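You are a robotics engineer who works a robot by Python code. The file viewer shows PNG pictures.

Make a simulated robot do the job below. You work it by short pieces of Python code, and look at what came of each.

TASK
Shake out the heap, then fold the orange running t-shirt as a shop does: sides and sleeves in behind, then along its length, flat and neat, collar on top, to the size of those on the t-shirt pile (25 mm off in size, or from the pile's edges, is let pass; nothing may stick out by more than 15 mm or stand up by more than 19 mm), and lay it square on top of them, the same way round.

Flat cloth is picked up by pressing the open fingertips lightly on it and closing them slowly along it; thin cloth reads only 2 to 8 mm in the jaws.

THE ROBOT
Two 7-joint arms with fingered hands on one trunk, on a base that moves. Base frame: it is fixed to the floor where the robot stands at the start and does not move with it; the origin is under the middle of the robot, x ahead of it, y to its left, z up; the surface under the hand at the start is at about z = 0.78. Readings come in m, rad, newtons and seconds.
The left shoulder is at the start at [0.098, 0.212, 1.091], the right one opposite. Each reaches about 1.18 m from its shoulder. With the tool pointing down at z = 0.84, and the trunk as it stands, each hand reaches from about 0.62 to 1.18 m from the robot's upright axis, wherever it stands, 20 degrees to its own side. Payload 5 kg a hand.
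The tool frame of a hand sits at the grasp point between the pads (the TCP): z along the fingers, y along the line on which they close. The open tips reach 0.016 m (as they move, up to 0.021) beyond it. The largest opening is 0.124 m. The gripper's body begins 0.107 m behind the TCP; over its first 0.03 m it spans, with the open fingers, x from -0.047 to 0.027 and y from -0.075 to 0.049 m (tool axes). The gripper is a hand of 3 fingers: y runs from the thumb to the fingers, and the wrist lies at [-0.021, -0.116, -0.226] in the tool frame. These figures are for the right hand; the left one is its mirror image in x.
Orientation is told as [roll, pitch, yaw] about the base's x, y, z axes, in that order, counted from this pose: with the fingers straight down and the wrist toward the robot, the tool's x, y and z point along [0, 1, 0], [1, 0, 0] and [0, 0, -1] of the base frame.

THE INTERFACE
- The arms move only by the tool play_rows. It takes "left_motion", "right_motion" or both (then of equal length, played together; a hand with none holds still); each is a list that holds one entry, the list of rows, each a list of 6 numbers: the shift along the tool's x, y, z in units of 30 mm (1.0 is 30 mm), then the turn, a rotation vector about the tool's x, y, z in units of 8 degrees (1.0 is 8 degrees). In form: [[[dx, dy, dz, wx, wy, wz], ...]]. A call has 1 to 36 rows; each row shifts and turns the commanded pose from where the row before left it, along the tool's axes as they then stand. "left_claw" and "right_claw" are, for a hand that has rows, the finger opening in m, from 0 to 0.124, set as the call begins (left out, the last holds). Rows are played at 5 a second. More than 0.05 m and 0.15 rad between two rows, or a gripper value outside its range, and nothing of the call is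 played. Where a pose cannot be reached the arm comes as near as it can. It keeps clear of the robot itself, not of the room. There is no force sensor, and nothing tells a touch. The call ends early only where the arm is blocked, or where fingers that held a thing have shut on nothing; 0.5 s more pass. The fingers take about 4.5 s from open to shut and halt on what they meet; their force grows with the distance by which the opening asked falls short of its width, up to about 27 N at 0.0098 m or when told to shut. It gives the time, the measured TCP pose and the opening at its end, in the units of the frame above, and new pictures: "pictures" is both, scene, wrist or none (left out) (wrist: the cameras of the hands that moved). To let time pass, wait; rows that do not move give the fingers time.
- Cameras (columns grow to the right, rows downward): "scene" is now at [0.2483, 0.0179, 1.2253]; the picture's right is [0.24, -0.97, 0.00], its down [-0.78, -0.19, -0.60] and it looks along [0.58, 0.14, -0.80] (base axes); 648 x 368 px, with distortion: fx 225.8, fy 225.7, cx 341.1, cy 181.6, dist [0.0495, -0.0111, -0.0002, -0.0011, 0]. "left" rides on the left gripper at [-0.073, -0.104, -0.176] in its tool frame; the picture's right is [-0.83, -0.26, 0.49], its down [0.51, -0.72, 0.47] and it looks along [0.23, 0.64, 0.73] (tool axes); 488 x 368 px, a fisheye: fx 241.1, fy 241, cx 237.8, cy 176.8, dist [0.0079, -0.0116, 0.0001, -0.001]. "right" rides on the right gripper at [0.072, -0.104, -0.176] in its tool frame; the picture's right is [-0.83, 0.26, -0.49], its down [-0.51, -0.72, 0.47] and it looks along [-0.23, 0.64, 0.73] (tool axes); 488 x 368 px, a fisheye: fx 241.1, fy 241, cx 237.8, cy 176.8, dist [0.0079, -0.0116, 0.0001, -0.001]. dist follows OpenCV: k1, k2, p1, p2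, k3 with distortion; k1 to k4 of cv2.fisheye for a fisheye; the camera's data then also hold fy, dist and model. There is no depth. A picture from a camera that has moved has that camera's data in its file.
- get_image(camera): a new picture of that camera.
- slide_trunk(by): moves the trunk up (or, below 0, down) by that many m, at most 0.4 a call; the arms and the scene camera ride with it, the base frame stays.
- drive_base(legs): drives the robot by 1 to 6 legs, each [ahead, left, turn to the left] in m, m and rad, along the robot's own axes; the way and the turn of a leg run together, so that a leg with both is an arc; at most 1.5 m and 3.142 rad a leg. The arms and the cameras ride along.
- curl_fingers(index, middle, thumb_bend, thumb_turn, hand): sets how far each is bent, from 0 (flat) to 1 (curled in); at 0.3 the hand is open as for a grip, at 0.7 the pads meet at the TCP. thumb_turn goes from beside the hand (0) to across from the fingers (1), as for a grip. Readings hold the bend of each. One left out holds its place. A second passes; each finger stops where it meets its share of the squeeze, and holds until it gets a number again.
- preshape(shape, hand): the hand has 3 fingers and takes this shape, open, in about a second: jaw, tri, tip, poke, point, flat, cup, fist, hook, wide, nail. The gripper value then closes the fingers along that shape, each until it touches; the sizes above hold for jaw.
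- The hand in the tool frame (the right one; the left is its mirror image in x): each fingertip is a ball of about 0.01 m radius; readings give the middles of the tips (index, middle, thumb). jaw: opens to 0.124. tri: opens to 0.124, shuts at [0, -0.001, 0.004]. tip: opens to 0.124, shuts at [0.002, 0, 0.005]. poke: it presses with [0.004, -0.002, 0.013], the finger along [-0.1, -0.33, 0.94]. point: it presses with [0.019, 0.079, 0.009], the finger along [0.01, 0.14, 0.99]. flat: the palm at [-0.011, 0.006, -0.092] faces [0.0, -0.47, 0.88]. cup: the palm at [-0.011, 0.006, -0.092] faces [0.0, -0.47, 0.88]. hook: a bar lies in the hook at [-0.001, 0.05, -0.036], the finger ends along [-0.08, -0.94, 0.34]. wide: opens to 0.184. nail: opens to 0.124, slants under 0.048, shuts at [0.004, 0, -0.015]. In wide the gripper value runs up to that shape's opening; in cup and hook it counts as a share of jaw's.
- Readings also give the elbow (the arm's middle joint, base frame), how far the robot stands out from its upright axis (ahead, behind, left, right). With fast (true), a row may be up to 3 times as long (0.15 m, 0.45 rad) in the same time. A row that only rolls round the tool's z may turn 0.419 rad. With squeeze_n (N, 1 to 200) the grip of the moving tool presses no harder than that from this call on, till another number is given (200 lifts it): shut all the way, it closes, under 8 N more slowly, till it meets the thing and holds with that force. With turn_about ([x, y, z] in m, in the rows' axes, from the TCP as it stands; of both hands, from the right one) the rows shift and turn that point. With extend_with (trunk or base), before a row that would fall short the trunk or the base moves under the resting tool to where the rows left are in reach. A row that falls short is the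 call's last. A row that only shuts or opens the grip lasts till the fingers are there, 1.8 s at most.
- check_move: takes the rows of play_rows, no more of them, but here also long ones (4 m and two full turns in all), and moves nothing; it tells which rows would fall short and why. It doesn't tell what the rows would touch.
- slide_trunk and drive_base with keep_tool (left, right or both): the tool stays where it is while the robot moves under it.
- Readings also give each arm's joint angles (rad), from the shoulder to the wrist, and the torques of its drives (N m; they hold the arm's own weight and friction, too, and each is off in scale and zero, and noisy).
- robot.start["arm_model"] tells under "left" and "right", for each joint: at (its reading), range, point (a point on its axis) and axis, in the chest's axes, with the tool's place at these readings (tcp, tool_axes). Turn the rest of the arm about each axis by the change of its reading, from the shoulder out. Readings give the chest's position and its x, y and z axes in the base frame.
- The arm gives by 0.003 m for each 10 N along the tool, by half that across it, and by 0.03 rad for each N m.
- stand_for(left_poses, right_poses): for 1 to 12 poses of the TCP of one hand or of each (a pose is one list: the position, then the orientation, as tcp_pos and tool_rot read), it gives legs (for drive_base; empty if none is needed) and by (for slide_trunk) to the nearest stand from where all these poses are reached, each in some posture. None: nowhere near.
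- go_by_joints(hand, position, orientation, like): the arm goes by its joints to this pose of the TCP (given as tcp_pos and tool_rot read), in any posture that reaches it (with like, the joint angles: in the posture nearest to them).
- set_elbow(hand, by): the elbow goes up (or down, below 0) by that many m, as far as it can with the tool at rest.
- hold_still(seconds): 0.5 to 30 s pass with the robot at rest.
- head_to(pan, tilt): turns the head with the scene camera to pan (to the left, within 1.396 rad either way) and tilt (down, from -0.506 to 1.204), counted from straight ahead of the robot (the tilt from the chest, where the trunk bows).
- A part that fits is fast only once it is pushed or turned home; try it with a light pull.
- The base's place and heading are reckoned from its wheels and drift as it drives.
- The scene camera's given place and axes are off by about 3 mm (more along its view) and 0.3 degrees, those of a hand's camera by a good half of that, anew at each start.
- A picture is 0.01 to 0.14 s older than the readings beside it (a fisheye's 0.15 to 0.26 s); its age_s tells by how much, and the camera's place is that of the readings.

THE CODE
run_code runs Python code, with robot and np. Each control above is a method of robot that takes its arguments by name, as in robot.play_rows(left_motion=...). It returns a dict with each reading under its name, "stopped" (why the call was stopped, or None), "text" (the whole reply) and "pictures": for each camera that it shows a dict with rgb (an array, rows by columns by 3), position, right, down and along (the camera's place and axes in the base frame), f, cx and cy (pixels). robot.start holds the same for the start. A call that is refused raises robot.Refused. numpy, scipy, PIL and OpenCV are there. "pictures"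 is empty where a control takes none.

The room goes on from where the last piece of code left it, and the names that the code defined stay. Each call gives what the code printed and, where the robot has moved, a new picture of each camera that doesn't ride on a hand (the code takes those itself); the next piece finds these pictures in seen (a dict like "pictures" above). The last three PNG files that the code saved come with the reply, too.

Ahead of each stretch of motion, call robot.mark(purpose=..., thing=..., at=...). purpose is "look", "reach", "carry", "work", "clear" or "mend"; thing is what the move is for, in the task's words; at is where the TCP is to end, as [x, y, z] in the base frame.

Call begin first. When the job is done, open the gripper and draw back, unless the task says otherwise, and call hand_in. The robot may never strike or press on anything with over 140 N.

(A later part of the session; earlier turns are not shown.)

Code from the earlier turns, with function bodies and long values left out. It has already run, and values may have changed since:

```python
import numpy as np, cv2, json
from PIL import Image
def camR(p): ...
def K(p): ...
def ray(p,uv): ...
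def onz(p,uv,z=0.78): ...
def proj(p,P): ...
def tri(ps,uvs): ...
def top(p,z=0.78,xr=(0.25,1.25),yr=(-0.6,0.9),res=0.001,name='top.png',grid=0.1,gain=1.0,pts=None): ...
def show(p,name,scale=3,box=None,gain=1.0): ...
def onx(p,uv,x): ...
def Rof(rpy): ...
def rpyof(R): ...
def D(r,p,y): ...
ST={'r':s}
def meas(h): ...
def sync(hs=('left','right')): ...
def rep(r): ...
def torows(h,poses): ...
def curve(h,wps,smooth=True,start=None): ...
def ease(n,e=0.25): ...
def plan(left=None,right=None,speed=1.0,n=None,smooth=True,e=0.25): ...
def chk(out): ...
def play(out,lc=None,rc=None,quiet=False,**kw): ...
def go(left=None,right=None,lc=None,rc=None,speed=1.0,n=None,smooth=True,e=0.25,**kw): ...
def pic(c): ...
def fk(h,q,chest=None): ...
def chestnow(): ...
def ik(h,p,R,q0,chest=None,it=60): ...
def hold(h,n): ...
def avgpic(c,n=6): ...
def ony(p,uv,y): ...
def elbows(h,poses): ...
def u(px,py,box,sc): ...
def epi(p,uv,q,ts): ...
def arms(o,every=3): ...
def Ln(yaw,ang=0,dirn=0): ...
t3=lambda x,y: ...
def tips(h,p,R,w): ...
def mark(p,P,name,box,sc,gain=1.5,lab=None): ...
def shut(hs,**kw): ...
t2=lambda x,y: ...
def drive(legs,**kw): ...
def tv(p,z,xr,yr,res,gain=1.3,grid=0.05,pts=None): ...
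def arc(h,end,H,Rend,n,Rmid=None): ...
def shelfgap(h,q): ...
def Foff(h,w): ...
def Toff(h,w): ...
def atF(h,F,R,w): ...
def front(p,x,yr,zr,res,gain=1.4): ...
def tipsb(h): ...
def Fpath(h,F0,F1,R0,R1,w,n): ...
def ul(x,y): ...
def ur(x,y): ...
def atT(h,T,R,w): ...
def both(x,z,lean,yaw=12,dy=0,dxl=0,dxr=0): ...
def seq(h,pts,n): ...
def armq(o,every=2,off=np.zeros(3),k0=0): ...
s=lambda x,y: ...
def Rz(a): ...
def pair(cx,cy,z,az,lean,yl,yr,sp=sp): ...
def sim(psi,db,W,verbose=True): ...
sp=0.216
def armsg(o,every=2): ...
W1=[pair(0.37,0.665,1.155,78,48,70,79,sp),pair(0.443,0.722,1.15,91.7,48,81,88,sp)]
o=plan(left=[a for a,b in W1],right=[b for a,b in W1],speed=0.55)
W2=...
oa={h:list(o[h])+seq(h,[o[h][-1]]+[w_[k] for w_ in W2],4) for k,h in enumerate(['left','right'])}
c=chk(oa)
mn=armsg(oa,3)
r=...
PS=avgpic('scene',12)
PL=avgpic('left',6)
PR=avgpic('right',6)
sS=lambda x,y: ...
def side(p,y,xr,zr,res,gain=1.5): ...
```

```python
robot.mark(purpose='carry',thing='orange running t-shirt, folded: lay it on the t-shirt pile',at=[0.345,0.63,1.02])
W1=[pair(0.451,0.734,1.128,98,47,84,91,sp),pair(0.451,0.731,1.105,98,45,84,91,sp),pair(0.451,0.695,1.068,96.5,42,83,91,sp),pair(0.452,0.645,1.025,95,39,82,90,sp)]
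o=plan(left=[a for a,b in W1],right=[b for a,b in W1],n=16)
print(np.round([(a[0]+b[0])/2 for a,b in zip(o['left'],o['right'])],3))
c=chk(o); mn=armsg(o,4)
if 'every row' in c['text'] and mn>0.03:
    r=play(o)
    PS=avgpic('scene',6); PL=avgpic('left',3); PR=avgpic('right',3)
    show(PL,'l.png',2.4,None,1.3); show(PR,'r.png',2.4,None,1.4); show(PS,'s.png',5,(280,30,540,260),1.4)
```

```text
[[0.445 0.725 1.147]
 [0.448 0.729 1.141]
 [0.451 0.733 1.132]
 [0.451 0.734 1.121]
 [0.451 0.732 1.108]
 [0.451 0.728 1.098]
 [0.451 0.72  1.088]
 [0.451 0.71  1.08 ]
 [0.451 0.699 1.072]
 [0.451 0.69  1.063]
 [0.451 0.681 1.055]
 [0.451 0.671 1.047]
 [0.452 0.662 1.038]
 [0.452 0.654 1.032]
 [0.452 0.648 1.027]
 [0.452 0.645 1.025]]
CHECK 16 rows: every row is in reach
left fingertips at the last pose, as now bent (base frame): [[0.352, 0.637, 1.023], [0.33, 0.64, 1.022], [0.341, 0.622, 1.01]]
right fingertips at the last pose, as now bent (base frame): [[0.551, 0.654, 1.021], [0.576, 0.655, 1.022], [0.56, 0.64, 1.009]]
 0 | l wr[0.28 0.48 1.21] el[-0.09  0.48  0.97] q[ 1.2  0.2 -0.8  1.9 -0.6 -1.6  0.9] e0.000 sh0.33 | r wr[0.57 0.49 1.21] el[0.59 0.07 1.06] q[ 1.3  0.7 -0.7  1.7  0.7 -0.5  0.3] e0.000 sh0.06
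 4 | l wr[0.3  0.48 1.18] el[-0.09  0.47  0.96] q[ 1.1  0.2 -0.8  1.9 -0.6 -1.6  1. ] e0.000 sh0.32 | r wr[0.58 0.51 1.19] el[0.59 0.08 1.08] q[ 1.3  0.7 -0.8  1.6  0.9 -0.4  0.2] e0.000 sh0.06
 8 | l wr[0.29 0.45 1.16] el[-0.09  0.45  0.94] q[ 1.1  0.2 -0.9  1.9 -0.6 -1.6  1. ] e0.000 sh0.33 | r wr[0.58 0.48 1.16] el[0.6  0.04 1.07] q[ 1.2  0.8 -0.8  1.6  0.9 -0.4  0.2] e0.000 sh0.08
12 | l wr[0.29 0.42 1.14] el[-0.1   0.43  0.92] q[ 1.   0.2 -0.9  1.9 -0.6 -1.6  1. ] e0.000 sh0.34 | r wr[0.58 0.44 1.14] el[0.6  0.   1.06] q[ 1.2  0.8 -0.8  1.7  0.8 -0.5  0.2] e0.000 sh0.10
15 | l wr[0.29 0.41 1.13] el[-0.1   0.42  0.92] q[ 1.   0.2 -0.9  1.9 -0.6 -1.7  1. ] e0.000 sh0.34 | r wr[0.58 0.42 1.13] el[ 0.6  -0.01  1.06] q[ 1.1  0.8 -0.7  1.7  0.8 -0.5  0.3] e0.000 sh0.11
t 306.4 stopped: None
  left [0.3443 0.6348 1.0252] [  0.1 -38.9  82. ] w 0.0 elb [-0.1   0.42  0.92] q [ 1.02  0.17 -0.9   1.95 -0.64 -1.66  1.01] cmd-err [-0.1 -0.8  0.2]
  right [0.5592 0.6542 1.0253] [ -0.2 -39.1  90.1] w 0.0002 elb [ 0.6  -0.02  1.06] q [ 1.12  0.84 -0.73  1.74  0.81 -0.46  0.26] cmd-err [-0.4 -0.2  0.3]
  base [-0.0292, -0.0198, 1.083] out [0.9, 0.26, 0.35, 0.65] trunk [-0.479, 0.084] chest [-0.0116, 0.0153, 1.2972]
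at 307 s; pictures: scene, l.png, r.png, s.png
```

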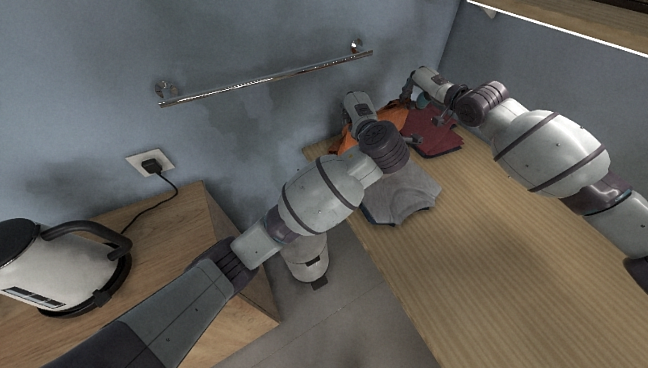

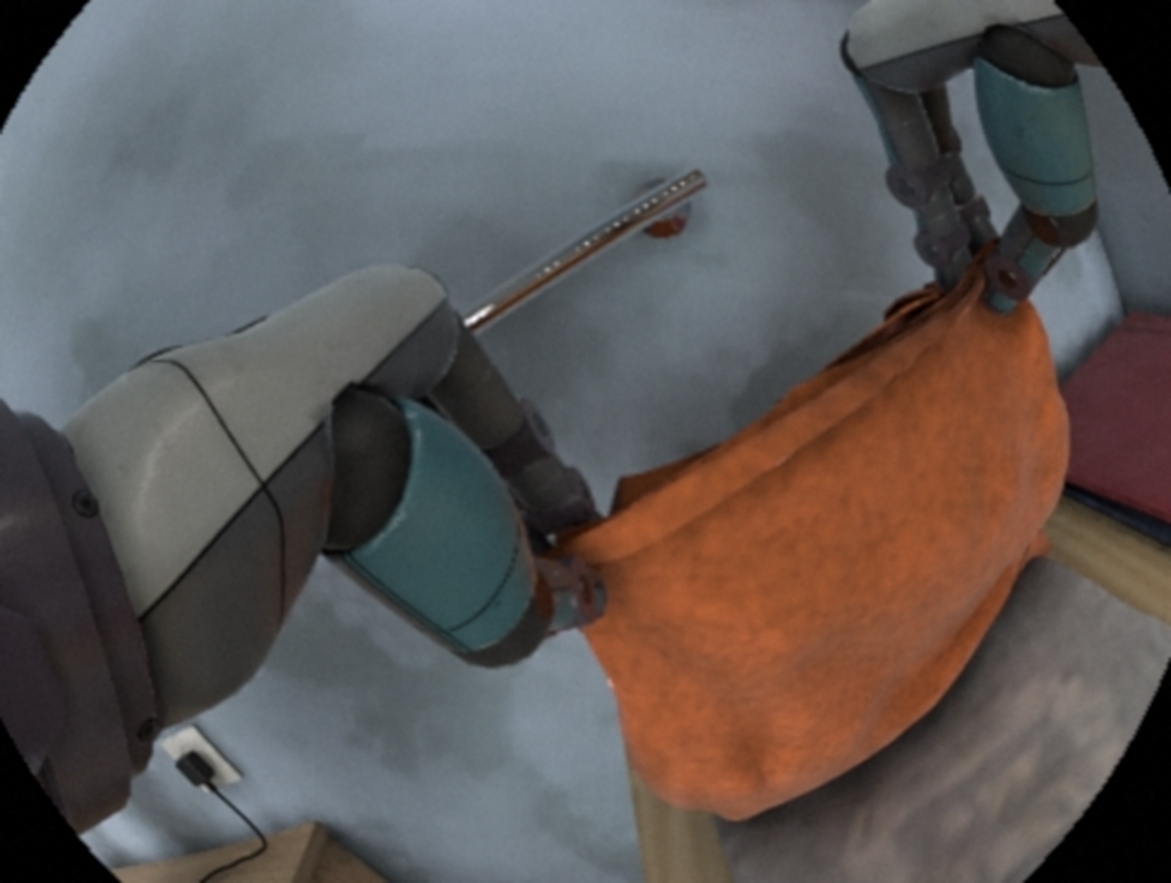

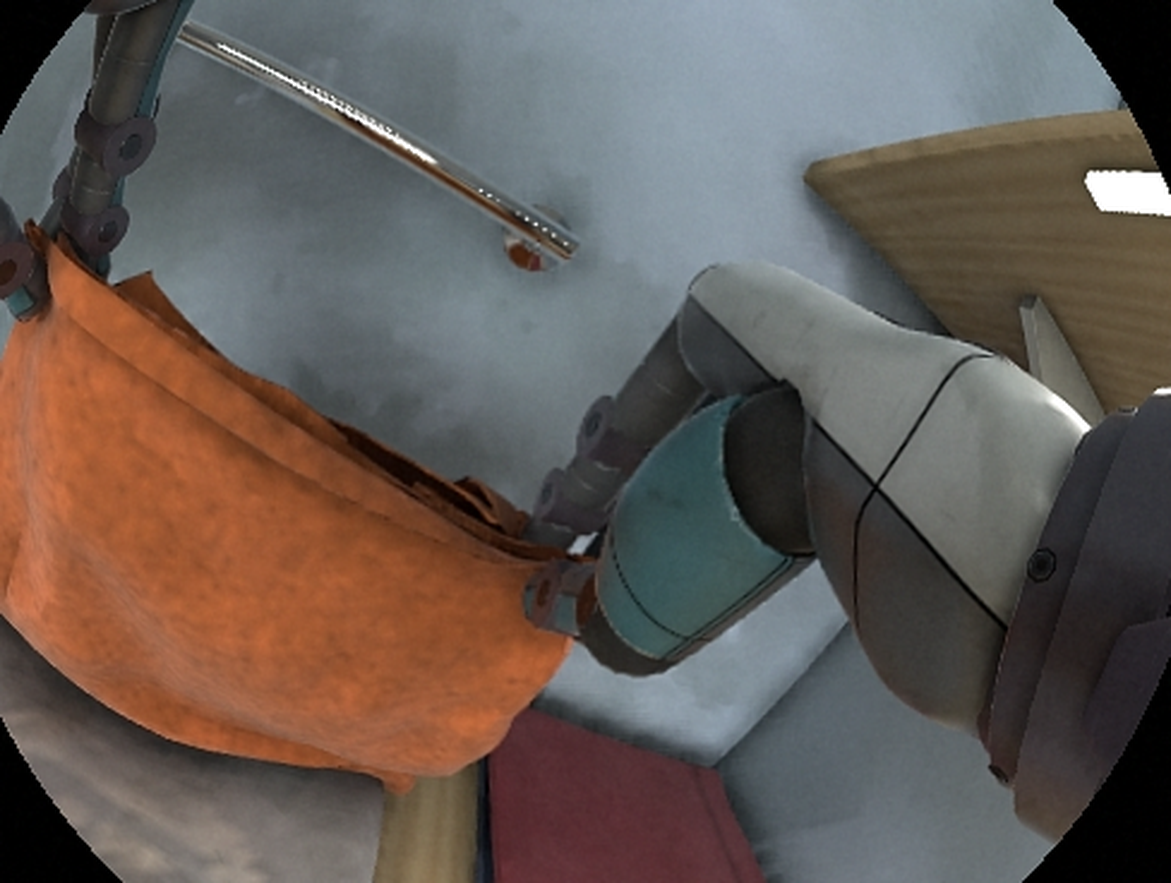

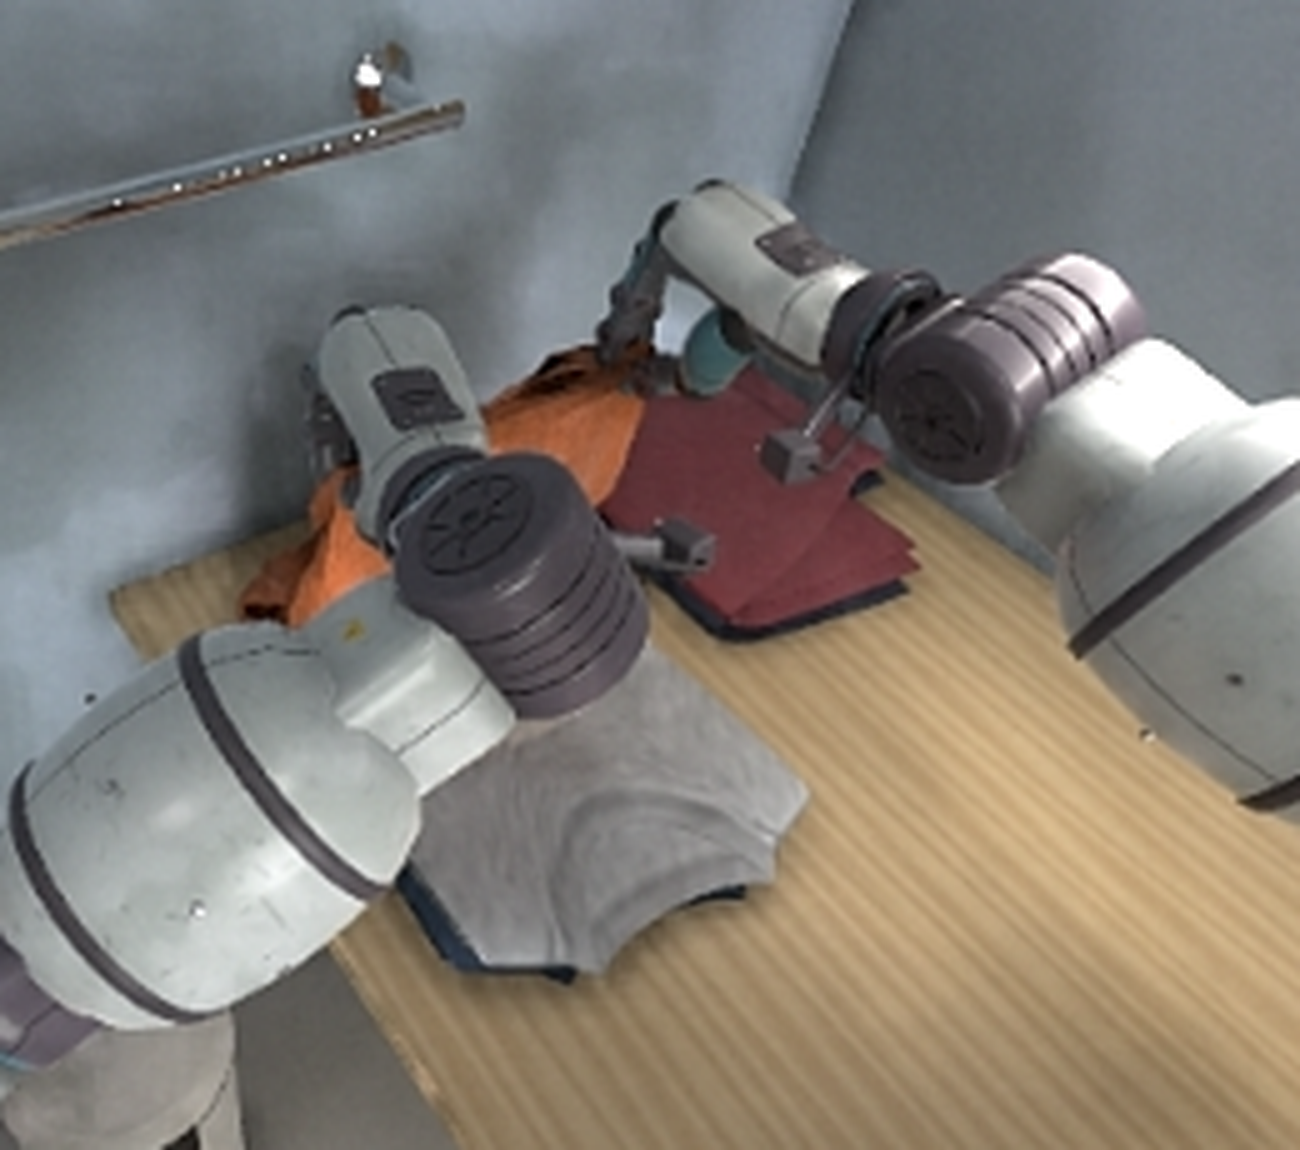

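```python
PS=avgpic('scene',12); PL=avgpic('left',6); PR=avgpic('right',6)
print('far corner',tri([PL,PR],[(1048/2.4,548/2.4),(410/2.4,788/2.4)]))
for z in (0.79,0.805,0.82): print(z,'near corner',onz(PS,[sS(243,615),sS(243,590),sS(265,562),sS(285,620)],z).round(3).tolist())
Image.fromarray(np.hstack([tv(q_,0.805,(0.24,0.68),(0.5,0.82),0.0007,1.5,0.02) for q_ in (PS,PL,PR)])).save('top.png')
show(PS,'s.png',14,(305,110,375,170),1.5)
```

```text
far corner (array([0.597 , 0.7157, 0.7885]), [0.0014391240442715365, 0.0014391240442714326])
0.79 near corner [[0.326, 0.76, 0.79], [0.339, 0.787, 0.79], [0.371, 0.809, 0.79], [0.354, 0.739, 0.79]]
0.805 near corner [[0.32, 0.746, 0.805], [0.333, 0.772, 0.805], [0.364, 0.794, 0.805], [0.347, 0.725, 0.805]]
0.82 near corner [[0.314, 0.732, 0.82], [0.326, 0.757, 0.82], [0.357, 0.779, 0.82], [0.34, 0.712, 0.82]]
at 307 s; pictures: top.png, s.png
```

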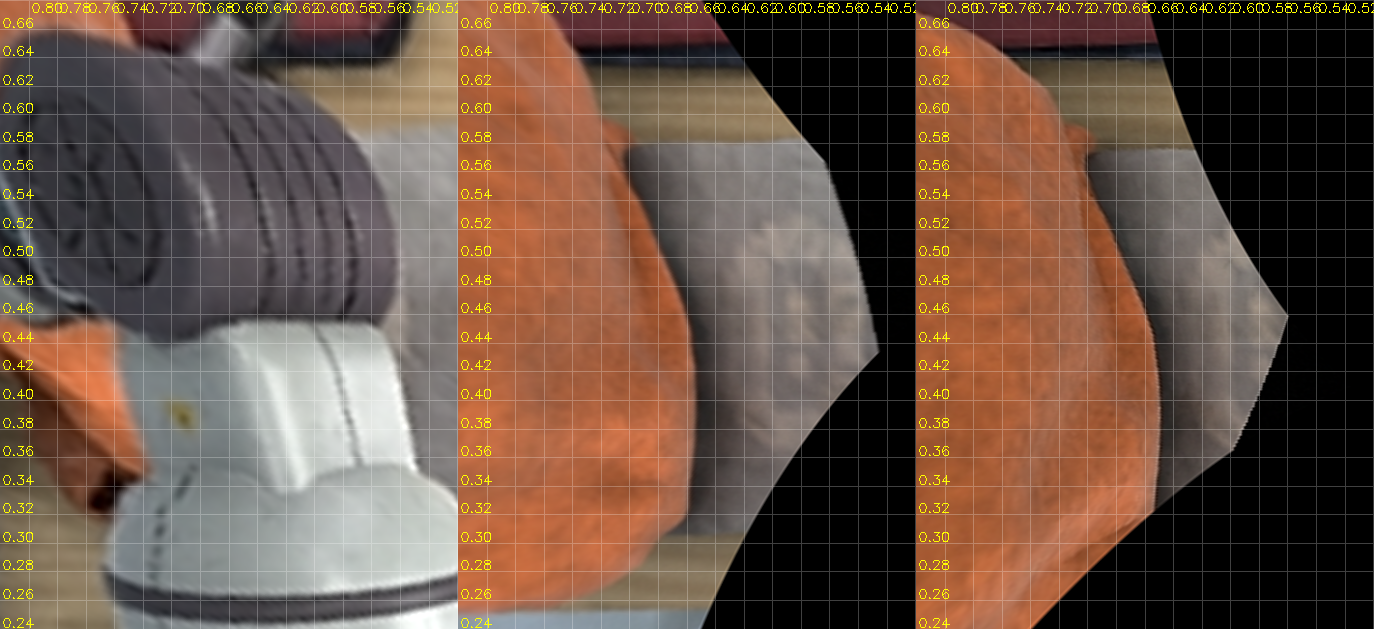

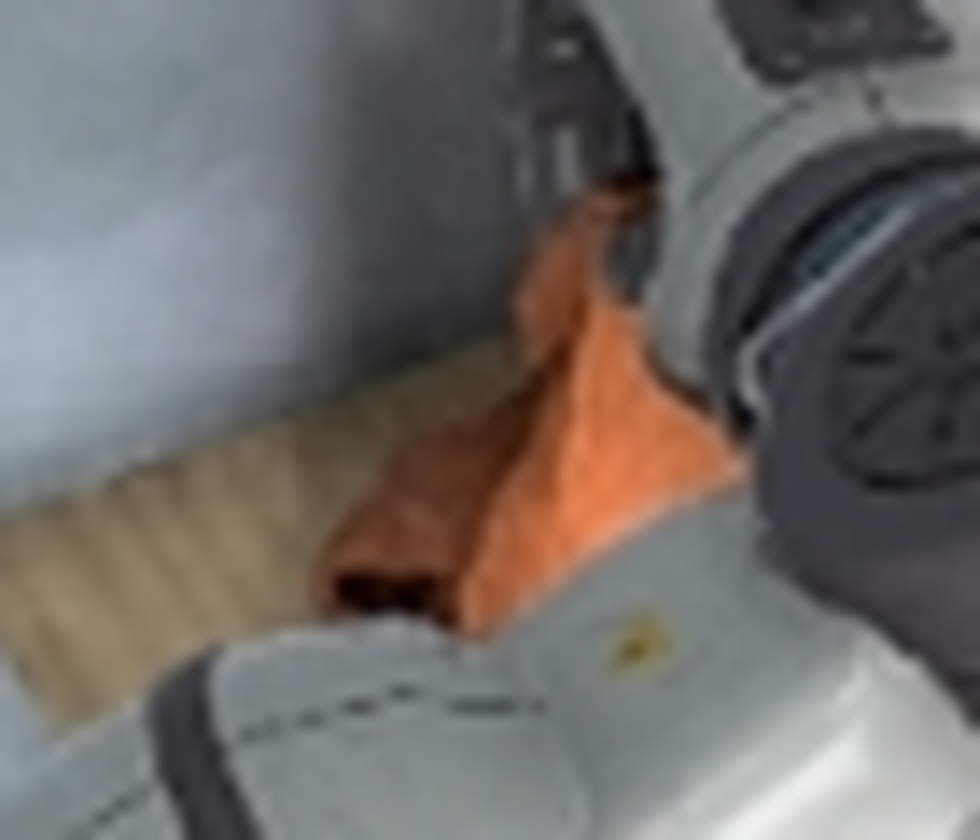

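```python
robot.mark(purpose='mend',thing='orange running t-shirt: draw its fold back onto the pile',at=[0.343,0.62,1.08])
W1=[pair(0.451,0.642,1.06,94,40,82,90,sp),pair(0.451,0.625,1.082,92.5,40,82,90,sp)]
o=plan(left=[a for a,b in W1],right=[b for a,b in W1],n=7)
r=play(o)
PS=avgpic('scene',10); PL=avgpic('left',5); PR=avgpic('right',5)
Image.fromarray(np.hstack([tv(q_,0.805,(0.24,0.68),(0.5,0.82),0.0007,1.5,0.02) for q_ in (PS,PL,PR)])).save('top.png')
show(PS,'s.png',8,(300,60,450,190),1.5); show(PL,'l.png',2.4,None,1.3)
```

```text
t 309.2 stopped: None
  left [0.343  0.6199 1.0821] [ -0.2 -39.9  82.1] w 0.0 elb [-0.08  0.43  0.93] q [ 1.07  0.14 -0.88  2.01 -0.63 -1.74  0.93] cmd-err [-0.1 -0.4  0.1]
  right [0.5584 0.6299 1.082 ] [  0.1 -39.7  89.9] w 0.0002 elb [ 0.61 -0.03  1.08] q [ 1.14  0.91 -0.7   1.83  0.84 -0.52  0.31] cmd-err [-0.5  0.2 -0. ]
  base [-0.0292, -0.0198, 1.083] out [0.88, 0.26, 0.34, 0.67] trunk [-0.479, 0.084] chest [-0.0112, 0.0158, 1.2964]
at 309 s; pictures: scene, top.png, s.png, l.png
```

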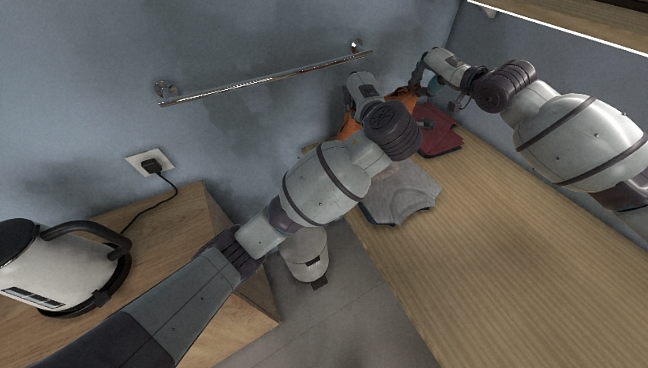

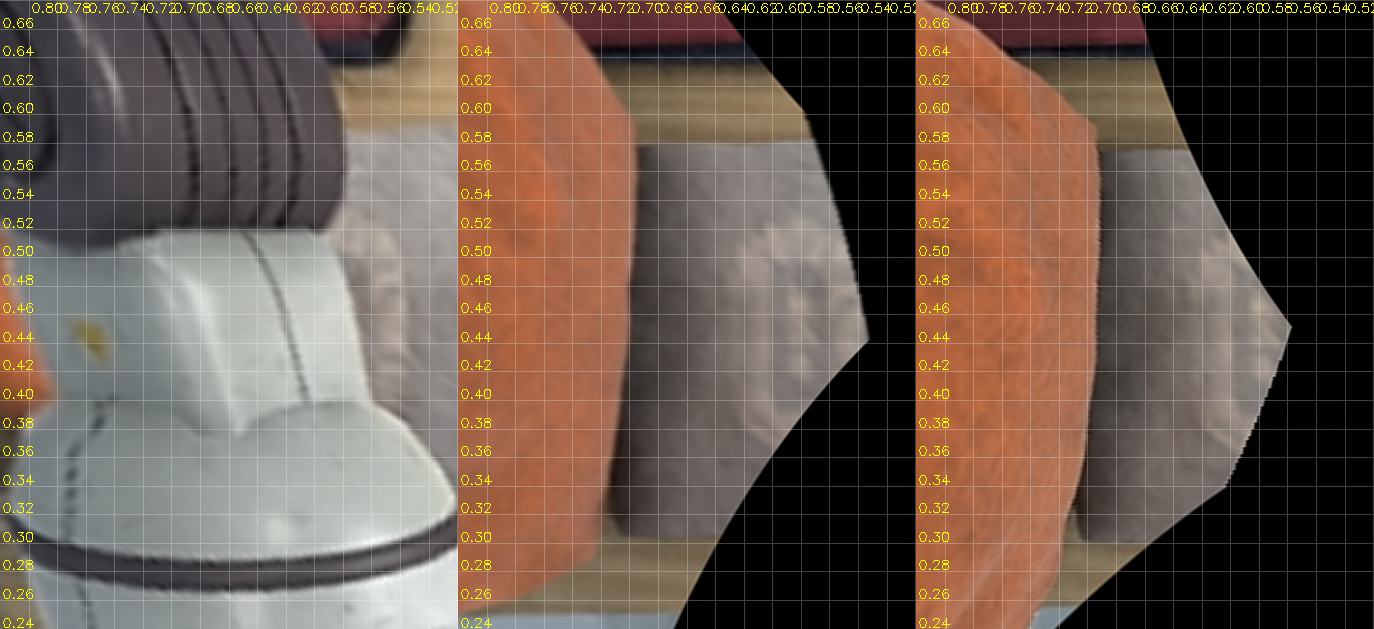

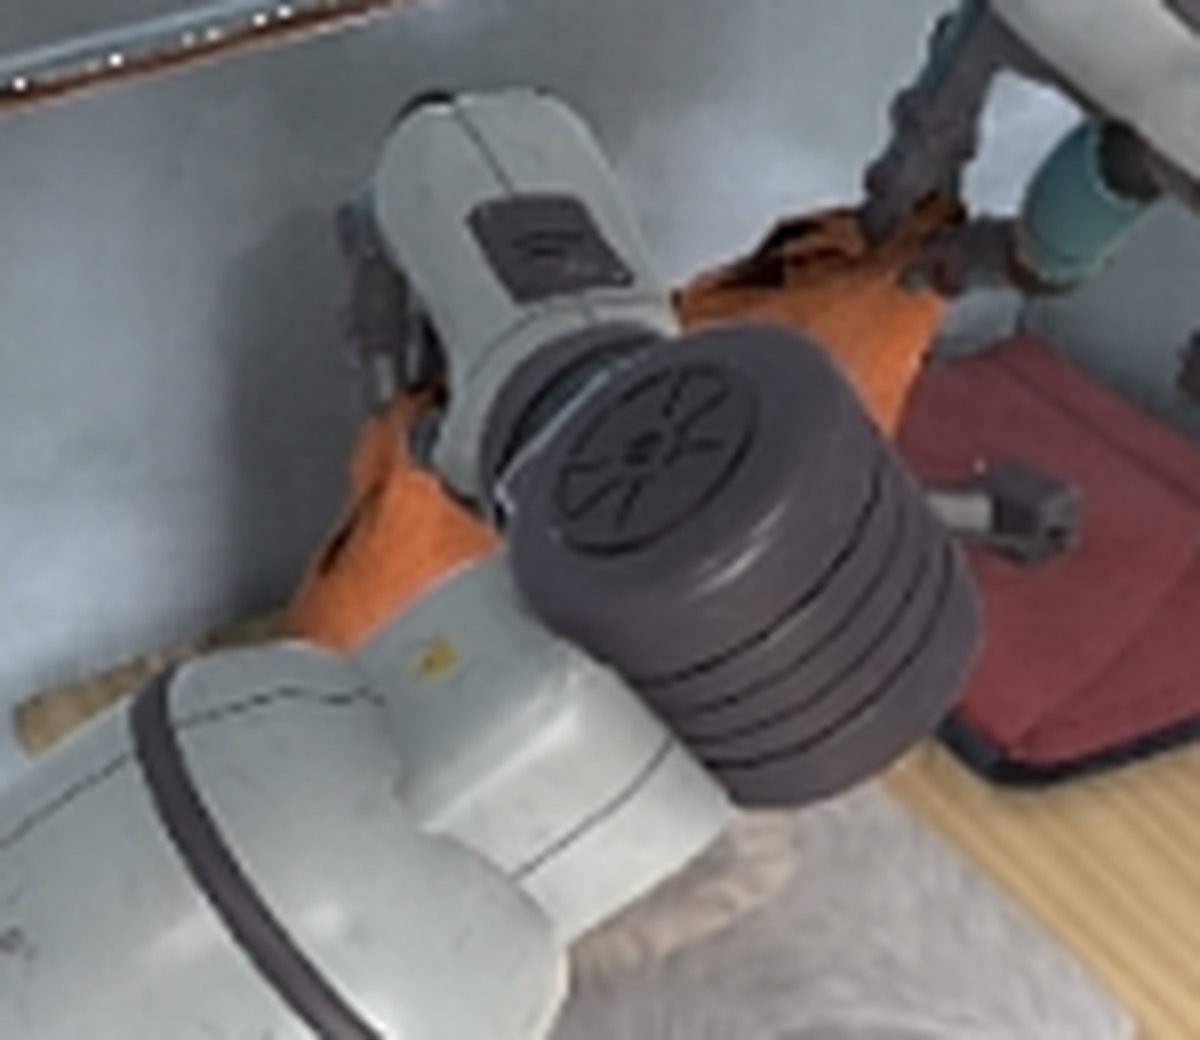

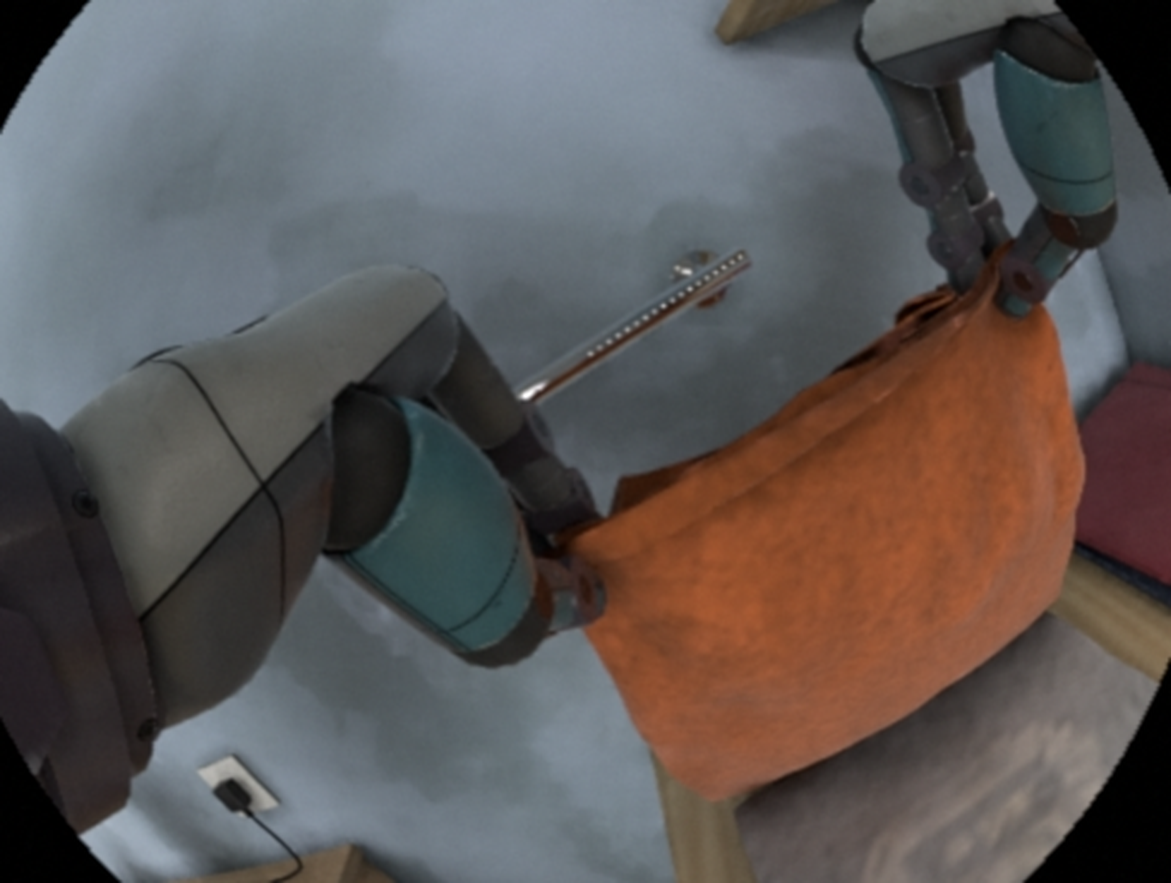

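```python
robot.mark(purpose='mend',thing='orange running t-shirt: draw its fold back onto the pile',at=[0.344,0.588,1.083])
W1=[pair(0.452,0.594,1.084,93,40,82,90,sp)]
o=plan(left=[a for a,b in W1],right=[b for a,b in W1],n=5)
r=play(o)
PS=avgpic('scene',10); PL=avgpic('left',5); PR=avgpic('right',5)
Image.fromarray(np.hstack([tv(q_,0.805,(0.24,0.68),(0.5,0.82),0.0007,1.5,0.02) for q_ in (PS,PL,PR)])).save('top.png')
show(PR,'r.png',2.4,None,1.5); show(PL,'l.png',2.4,None,1.3)
print(PL['position'],PR['position'])
```

```text
t 310.9 stopped: None
  left [0.3445 0.5876 1.0845] [ -0.2 -40.   82.1] w 0.0 elb [-0.07  0.42  0.93] q [ 1.06  0.12 -0.92  2.05 -0.67 -1.79  0.93] cmd-err [ 0.4 -0.7  0.5]
  right [0.5598 0.5995 1.0838] [  0.1 -39.7  89.9] w 0.0002 elb [ 0.62 -0.07  1.09] q [ 1.09  0.97 -0.67  1.89  0.84 -0.51  0.34] cmd-err [-0.1 -0.2 -0.2]
  base [-0.0292, -0.0198, 1.083] out [0.86, 0.26, 0.33, 0.69] trunk [-0.479, 0.084] chest [-0.0111, 0.0156, 1.2964]
[0.3889 0.3861 1.1527] [0.4881 0.406  1.1533]
at 311 s; pictures: scene, top.png, r.png, l.png
```

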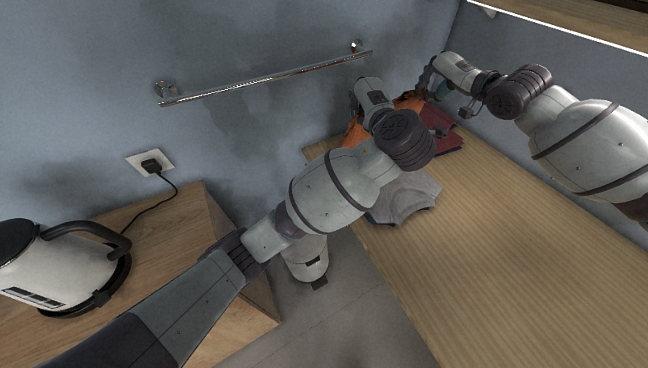

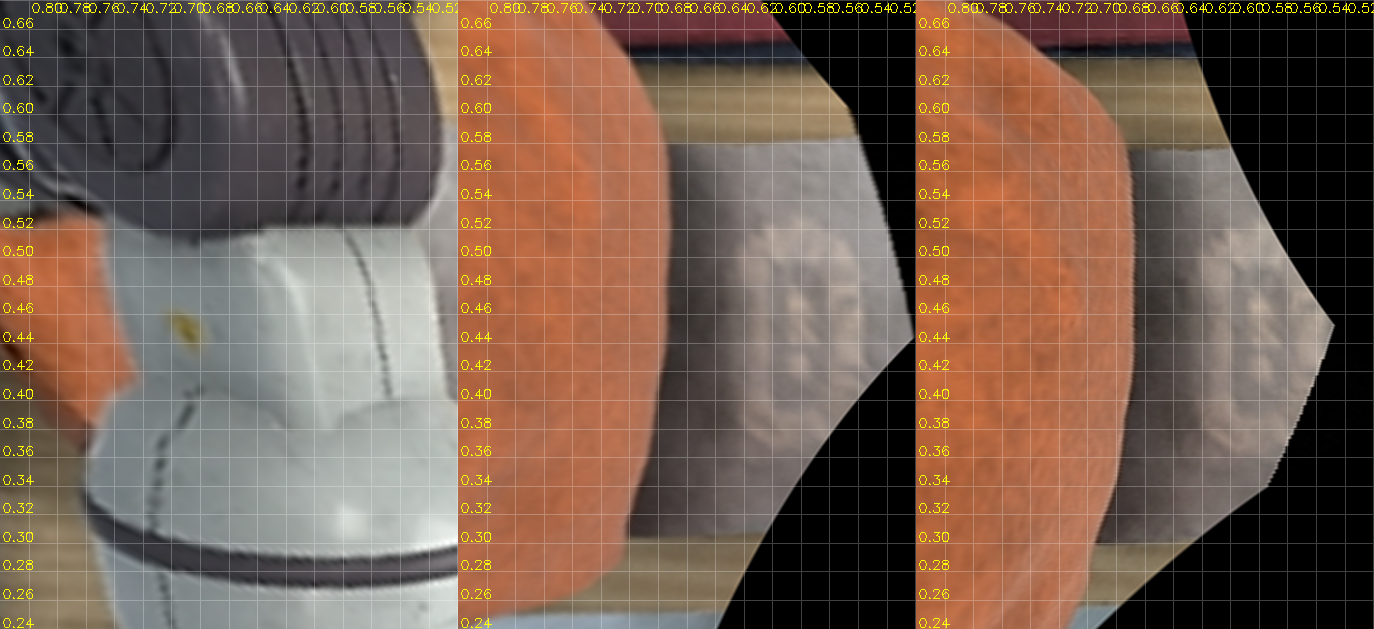

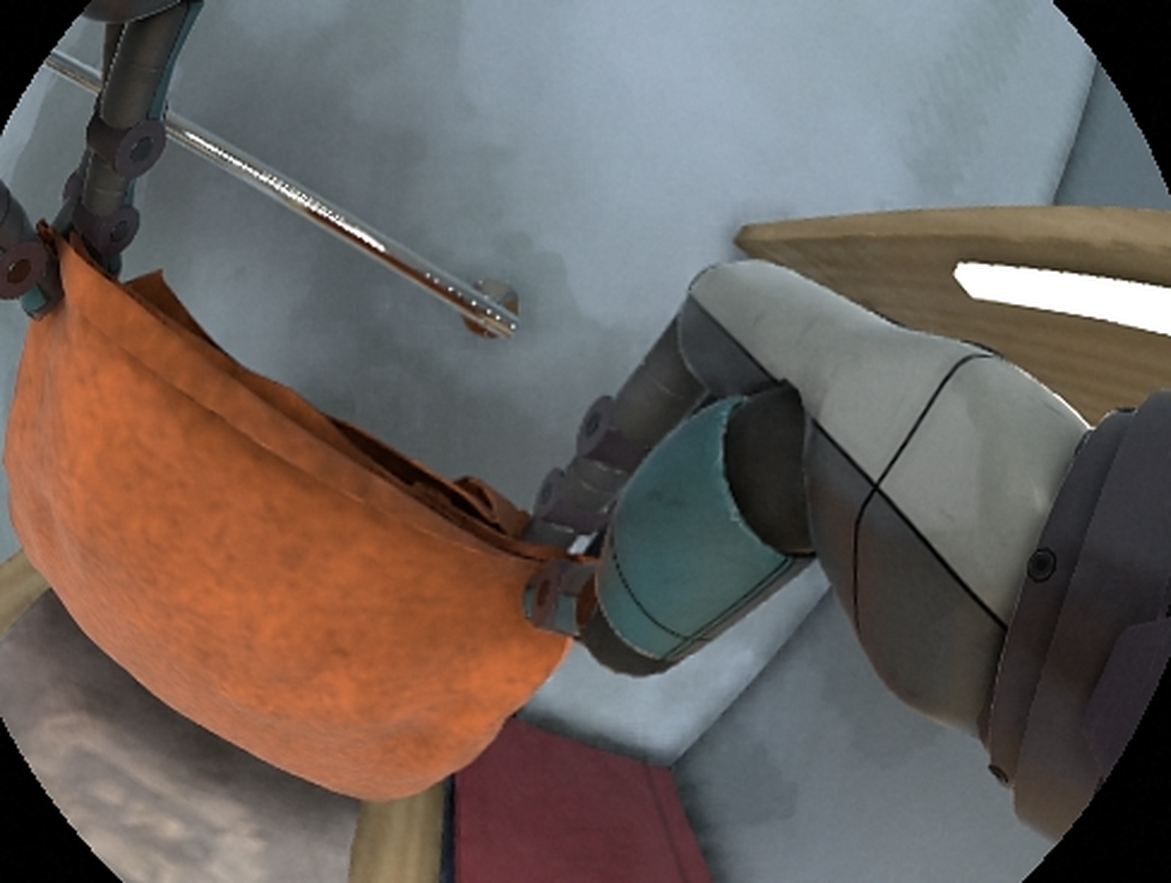

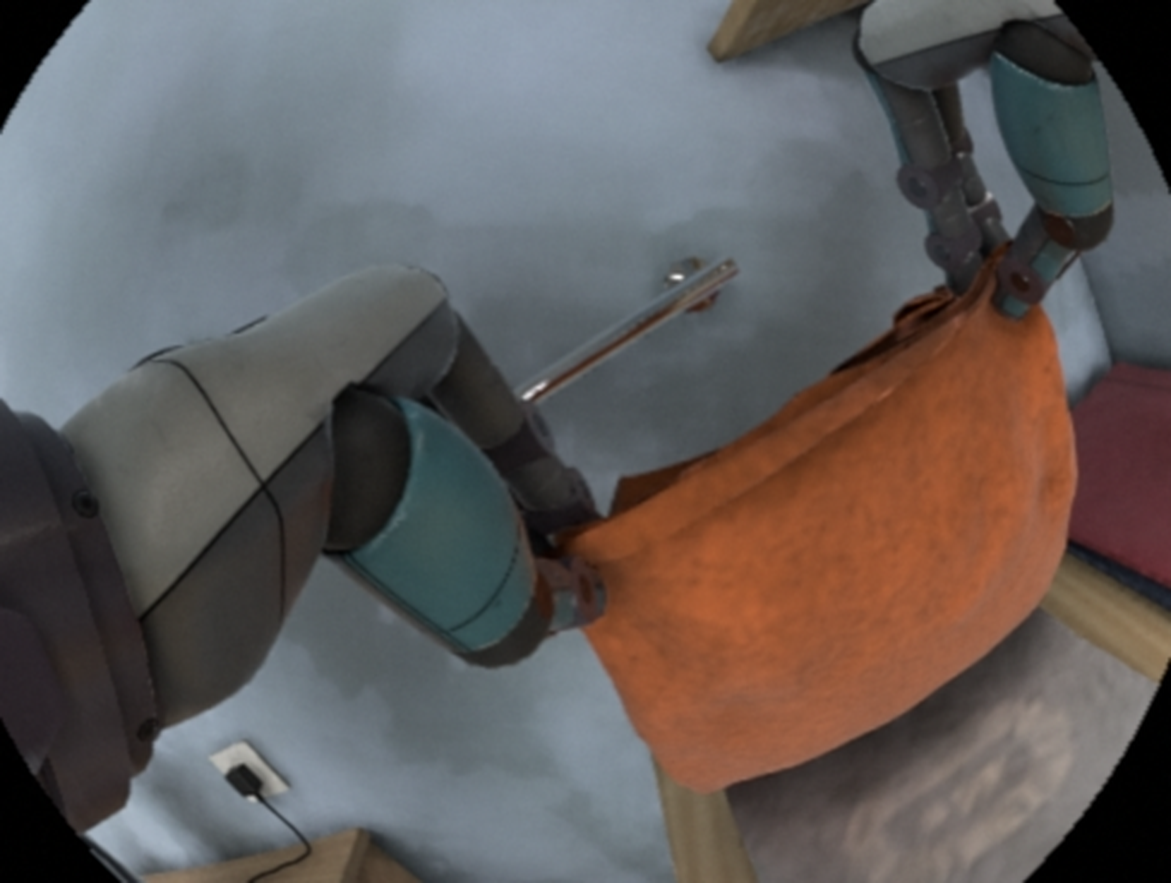

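```python
robot.mark(purpose='carry',thing='orange running t-shirt, folded: lay it on the t-shirt pile',at=[0.347,0.495,0.905])
W1=[pair(0.452,0.583,1.03,92.5,37,81,90,sp),pair(0.453,0.545,0.96,92,31,80,90,sp),pair(0.455,0.498,0.905,91.5,24,80,90,sp)]
o=plan(left=[a for a,b in W1],right=[b for a,b in W1],n=13)
c=chk(o); mn=armsg(o,4)
if 'every row' in c['text'] and mn>0.03:
    r=play(o)
    PS=avgpic('scene',10); PL=avgpic('left',5); PR=avgpic('right',5)
    Image.fromarray(np.hstack([tv(q_,0.815,(0.24,0.68),(0.44,0.80),0.0007,1.5,0.02) for q_ in (PS,PL,PR)])).save('top.png')
    show(PS,'s.png',7,(300,100,480,250),1.5); show(PL,'l.png',2.4,None,1.3)
```

```text
CHECK 13 rows: every row is in reach
left fingertips at the last pose, as now bent (base frame): [[0.354, 0.496, 0.902], [0.332, 0.499, 0.901], [0.342, 0.478, 0.894]]
right fingertips at the last pose, as now bent (base frame): [[0.554, 0.5, 0.901], [0.579, 0.501, 0.902], [0.563, 0.483, 0.894]]
 0 | l wr[0.29 0.36 1.18] el[-0.07  0.42  0.92] q[ 1.1  0.1 -0.9  2.  -0.7 -1.8  0.9] e0.000 sh0.32 | r wr[0.58 0.37 1.18] el[ 0.62 -0.07  1.09] q[ 1.1  1.  -0.7  1.9  0.8 -0.5  0.3] e0.000 sh0.07
 4 | l wr[0.29 0.35 1.13] el[-0.09  0.4   0.9 ] q[ 1.   0.1 -0.9  2.  -0.7 -1.8  1. ] e0.000 sh0.34 | r wr[0.58 0.35 1.13] el[ 0.61 -0.08  1.08] q[ 1.   1.  -0.7  1.9  0.8 -0.5  0.3] e0.000 sh0.10
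 8 | l wr[0.29 0.33 1.09] el[-0.1   0.36  0.88] q[ 0.9  0.1 -1.   2.  -0.6 -1.8  1. ] e0.000 sh0.36 | r wr[0.58 0.33 1.09] el[ 0.61 -0.11  1.08] q[ 1.   1.  -0.7  1.9  0.8 -0.5  0.3] e0.000 sh0.12
12 | l wr[0.29 0.3  1.06] el[-0.1   0.33  0.86] q[ 0.8  0.1 -1.   2.  -0.6 -1.8  1.1] e0.000 sh0.37 | r wr[0.58 0.3  1.06] el[ 0.62 -0.14  1.09] q[ 0.9  1.1 -0.8  1.9  0.9 -0.5  0.3] e0.000 sh0.12
t 314.4 stopped: None
  left [0.3466 0.494  0.9058] [ -0.2 -23.9  80. ] w 0.0 elb [-0.1   0.33  0.86] q [ 0.82  0.1  -0.98  2.   -0.62 -1.78  1.06] cmd-err [-0.4 -1.2  0.8]
  right [0.5622 0.5006 0.9051] [ -0.1 -23.8  89.8] w 0.0002 elb [ 0.62 -0.14  1.09] q [ 0.91  1.1  -0.76  1.92  0.84 -0.5   0.33] cmd-err [-0.8 -0.2  0.1]
  base [-0.0292, -0.0198, 1.083] out [0.78, 0.26, 0.32, 0.72] trunk [-0.479, 0.084] chest [-0.0114, 0.0153, 1.2969]
at 315 s; pictures: scene, top.png, s.png, l.png
```

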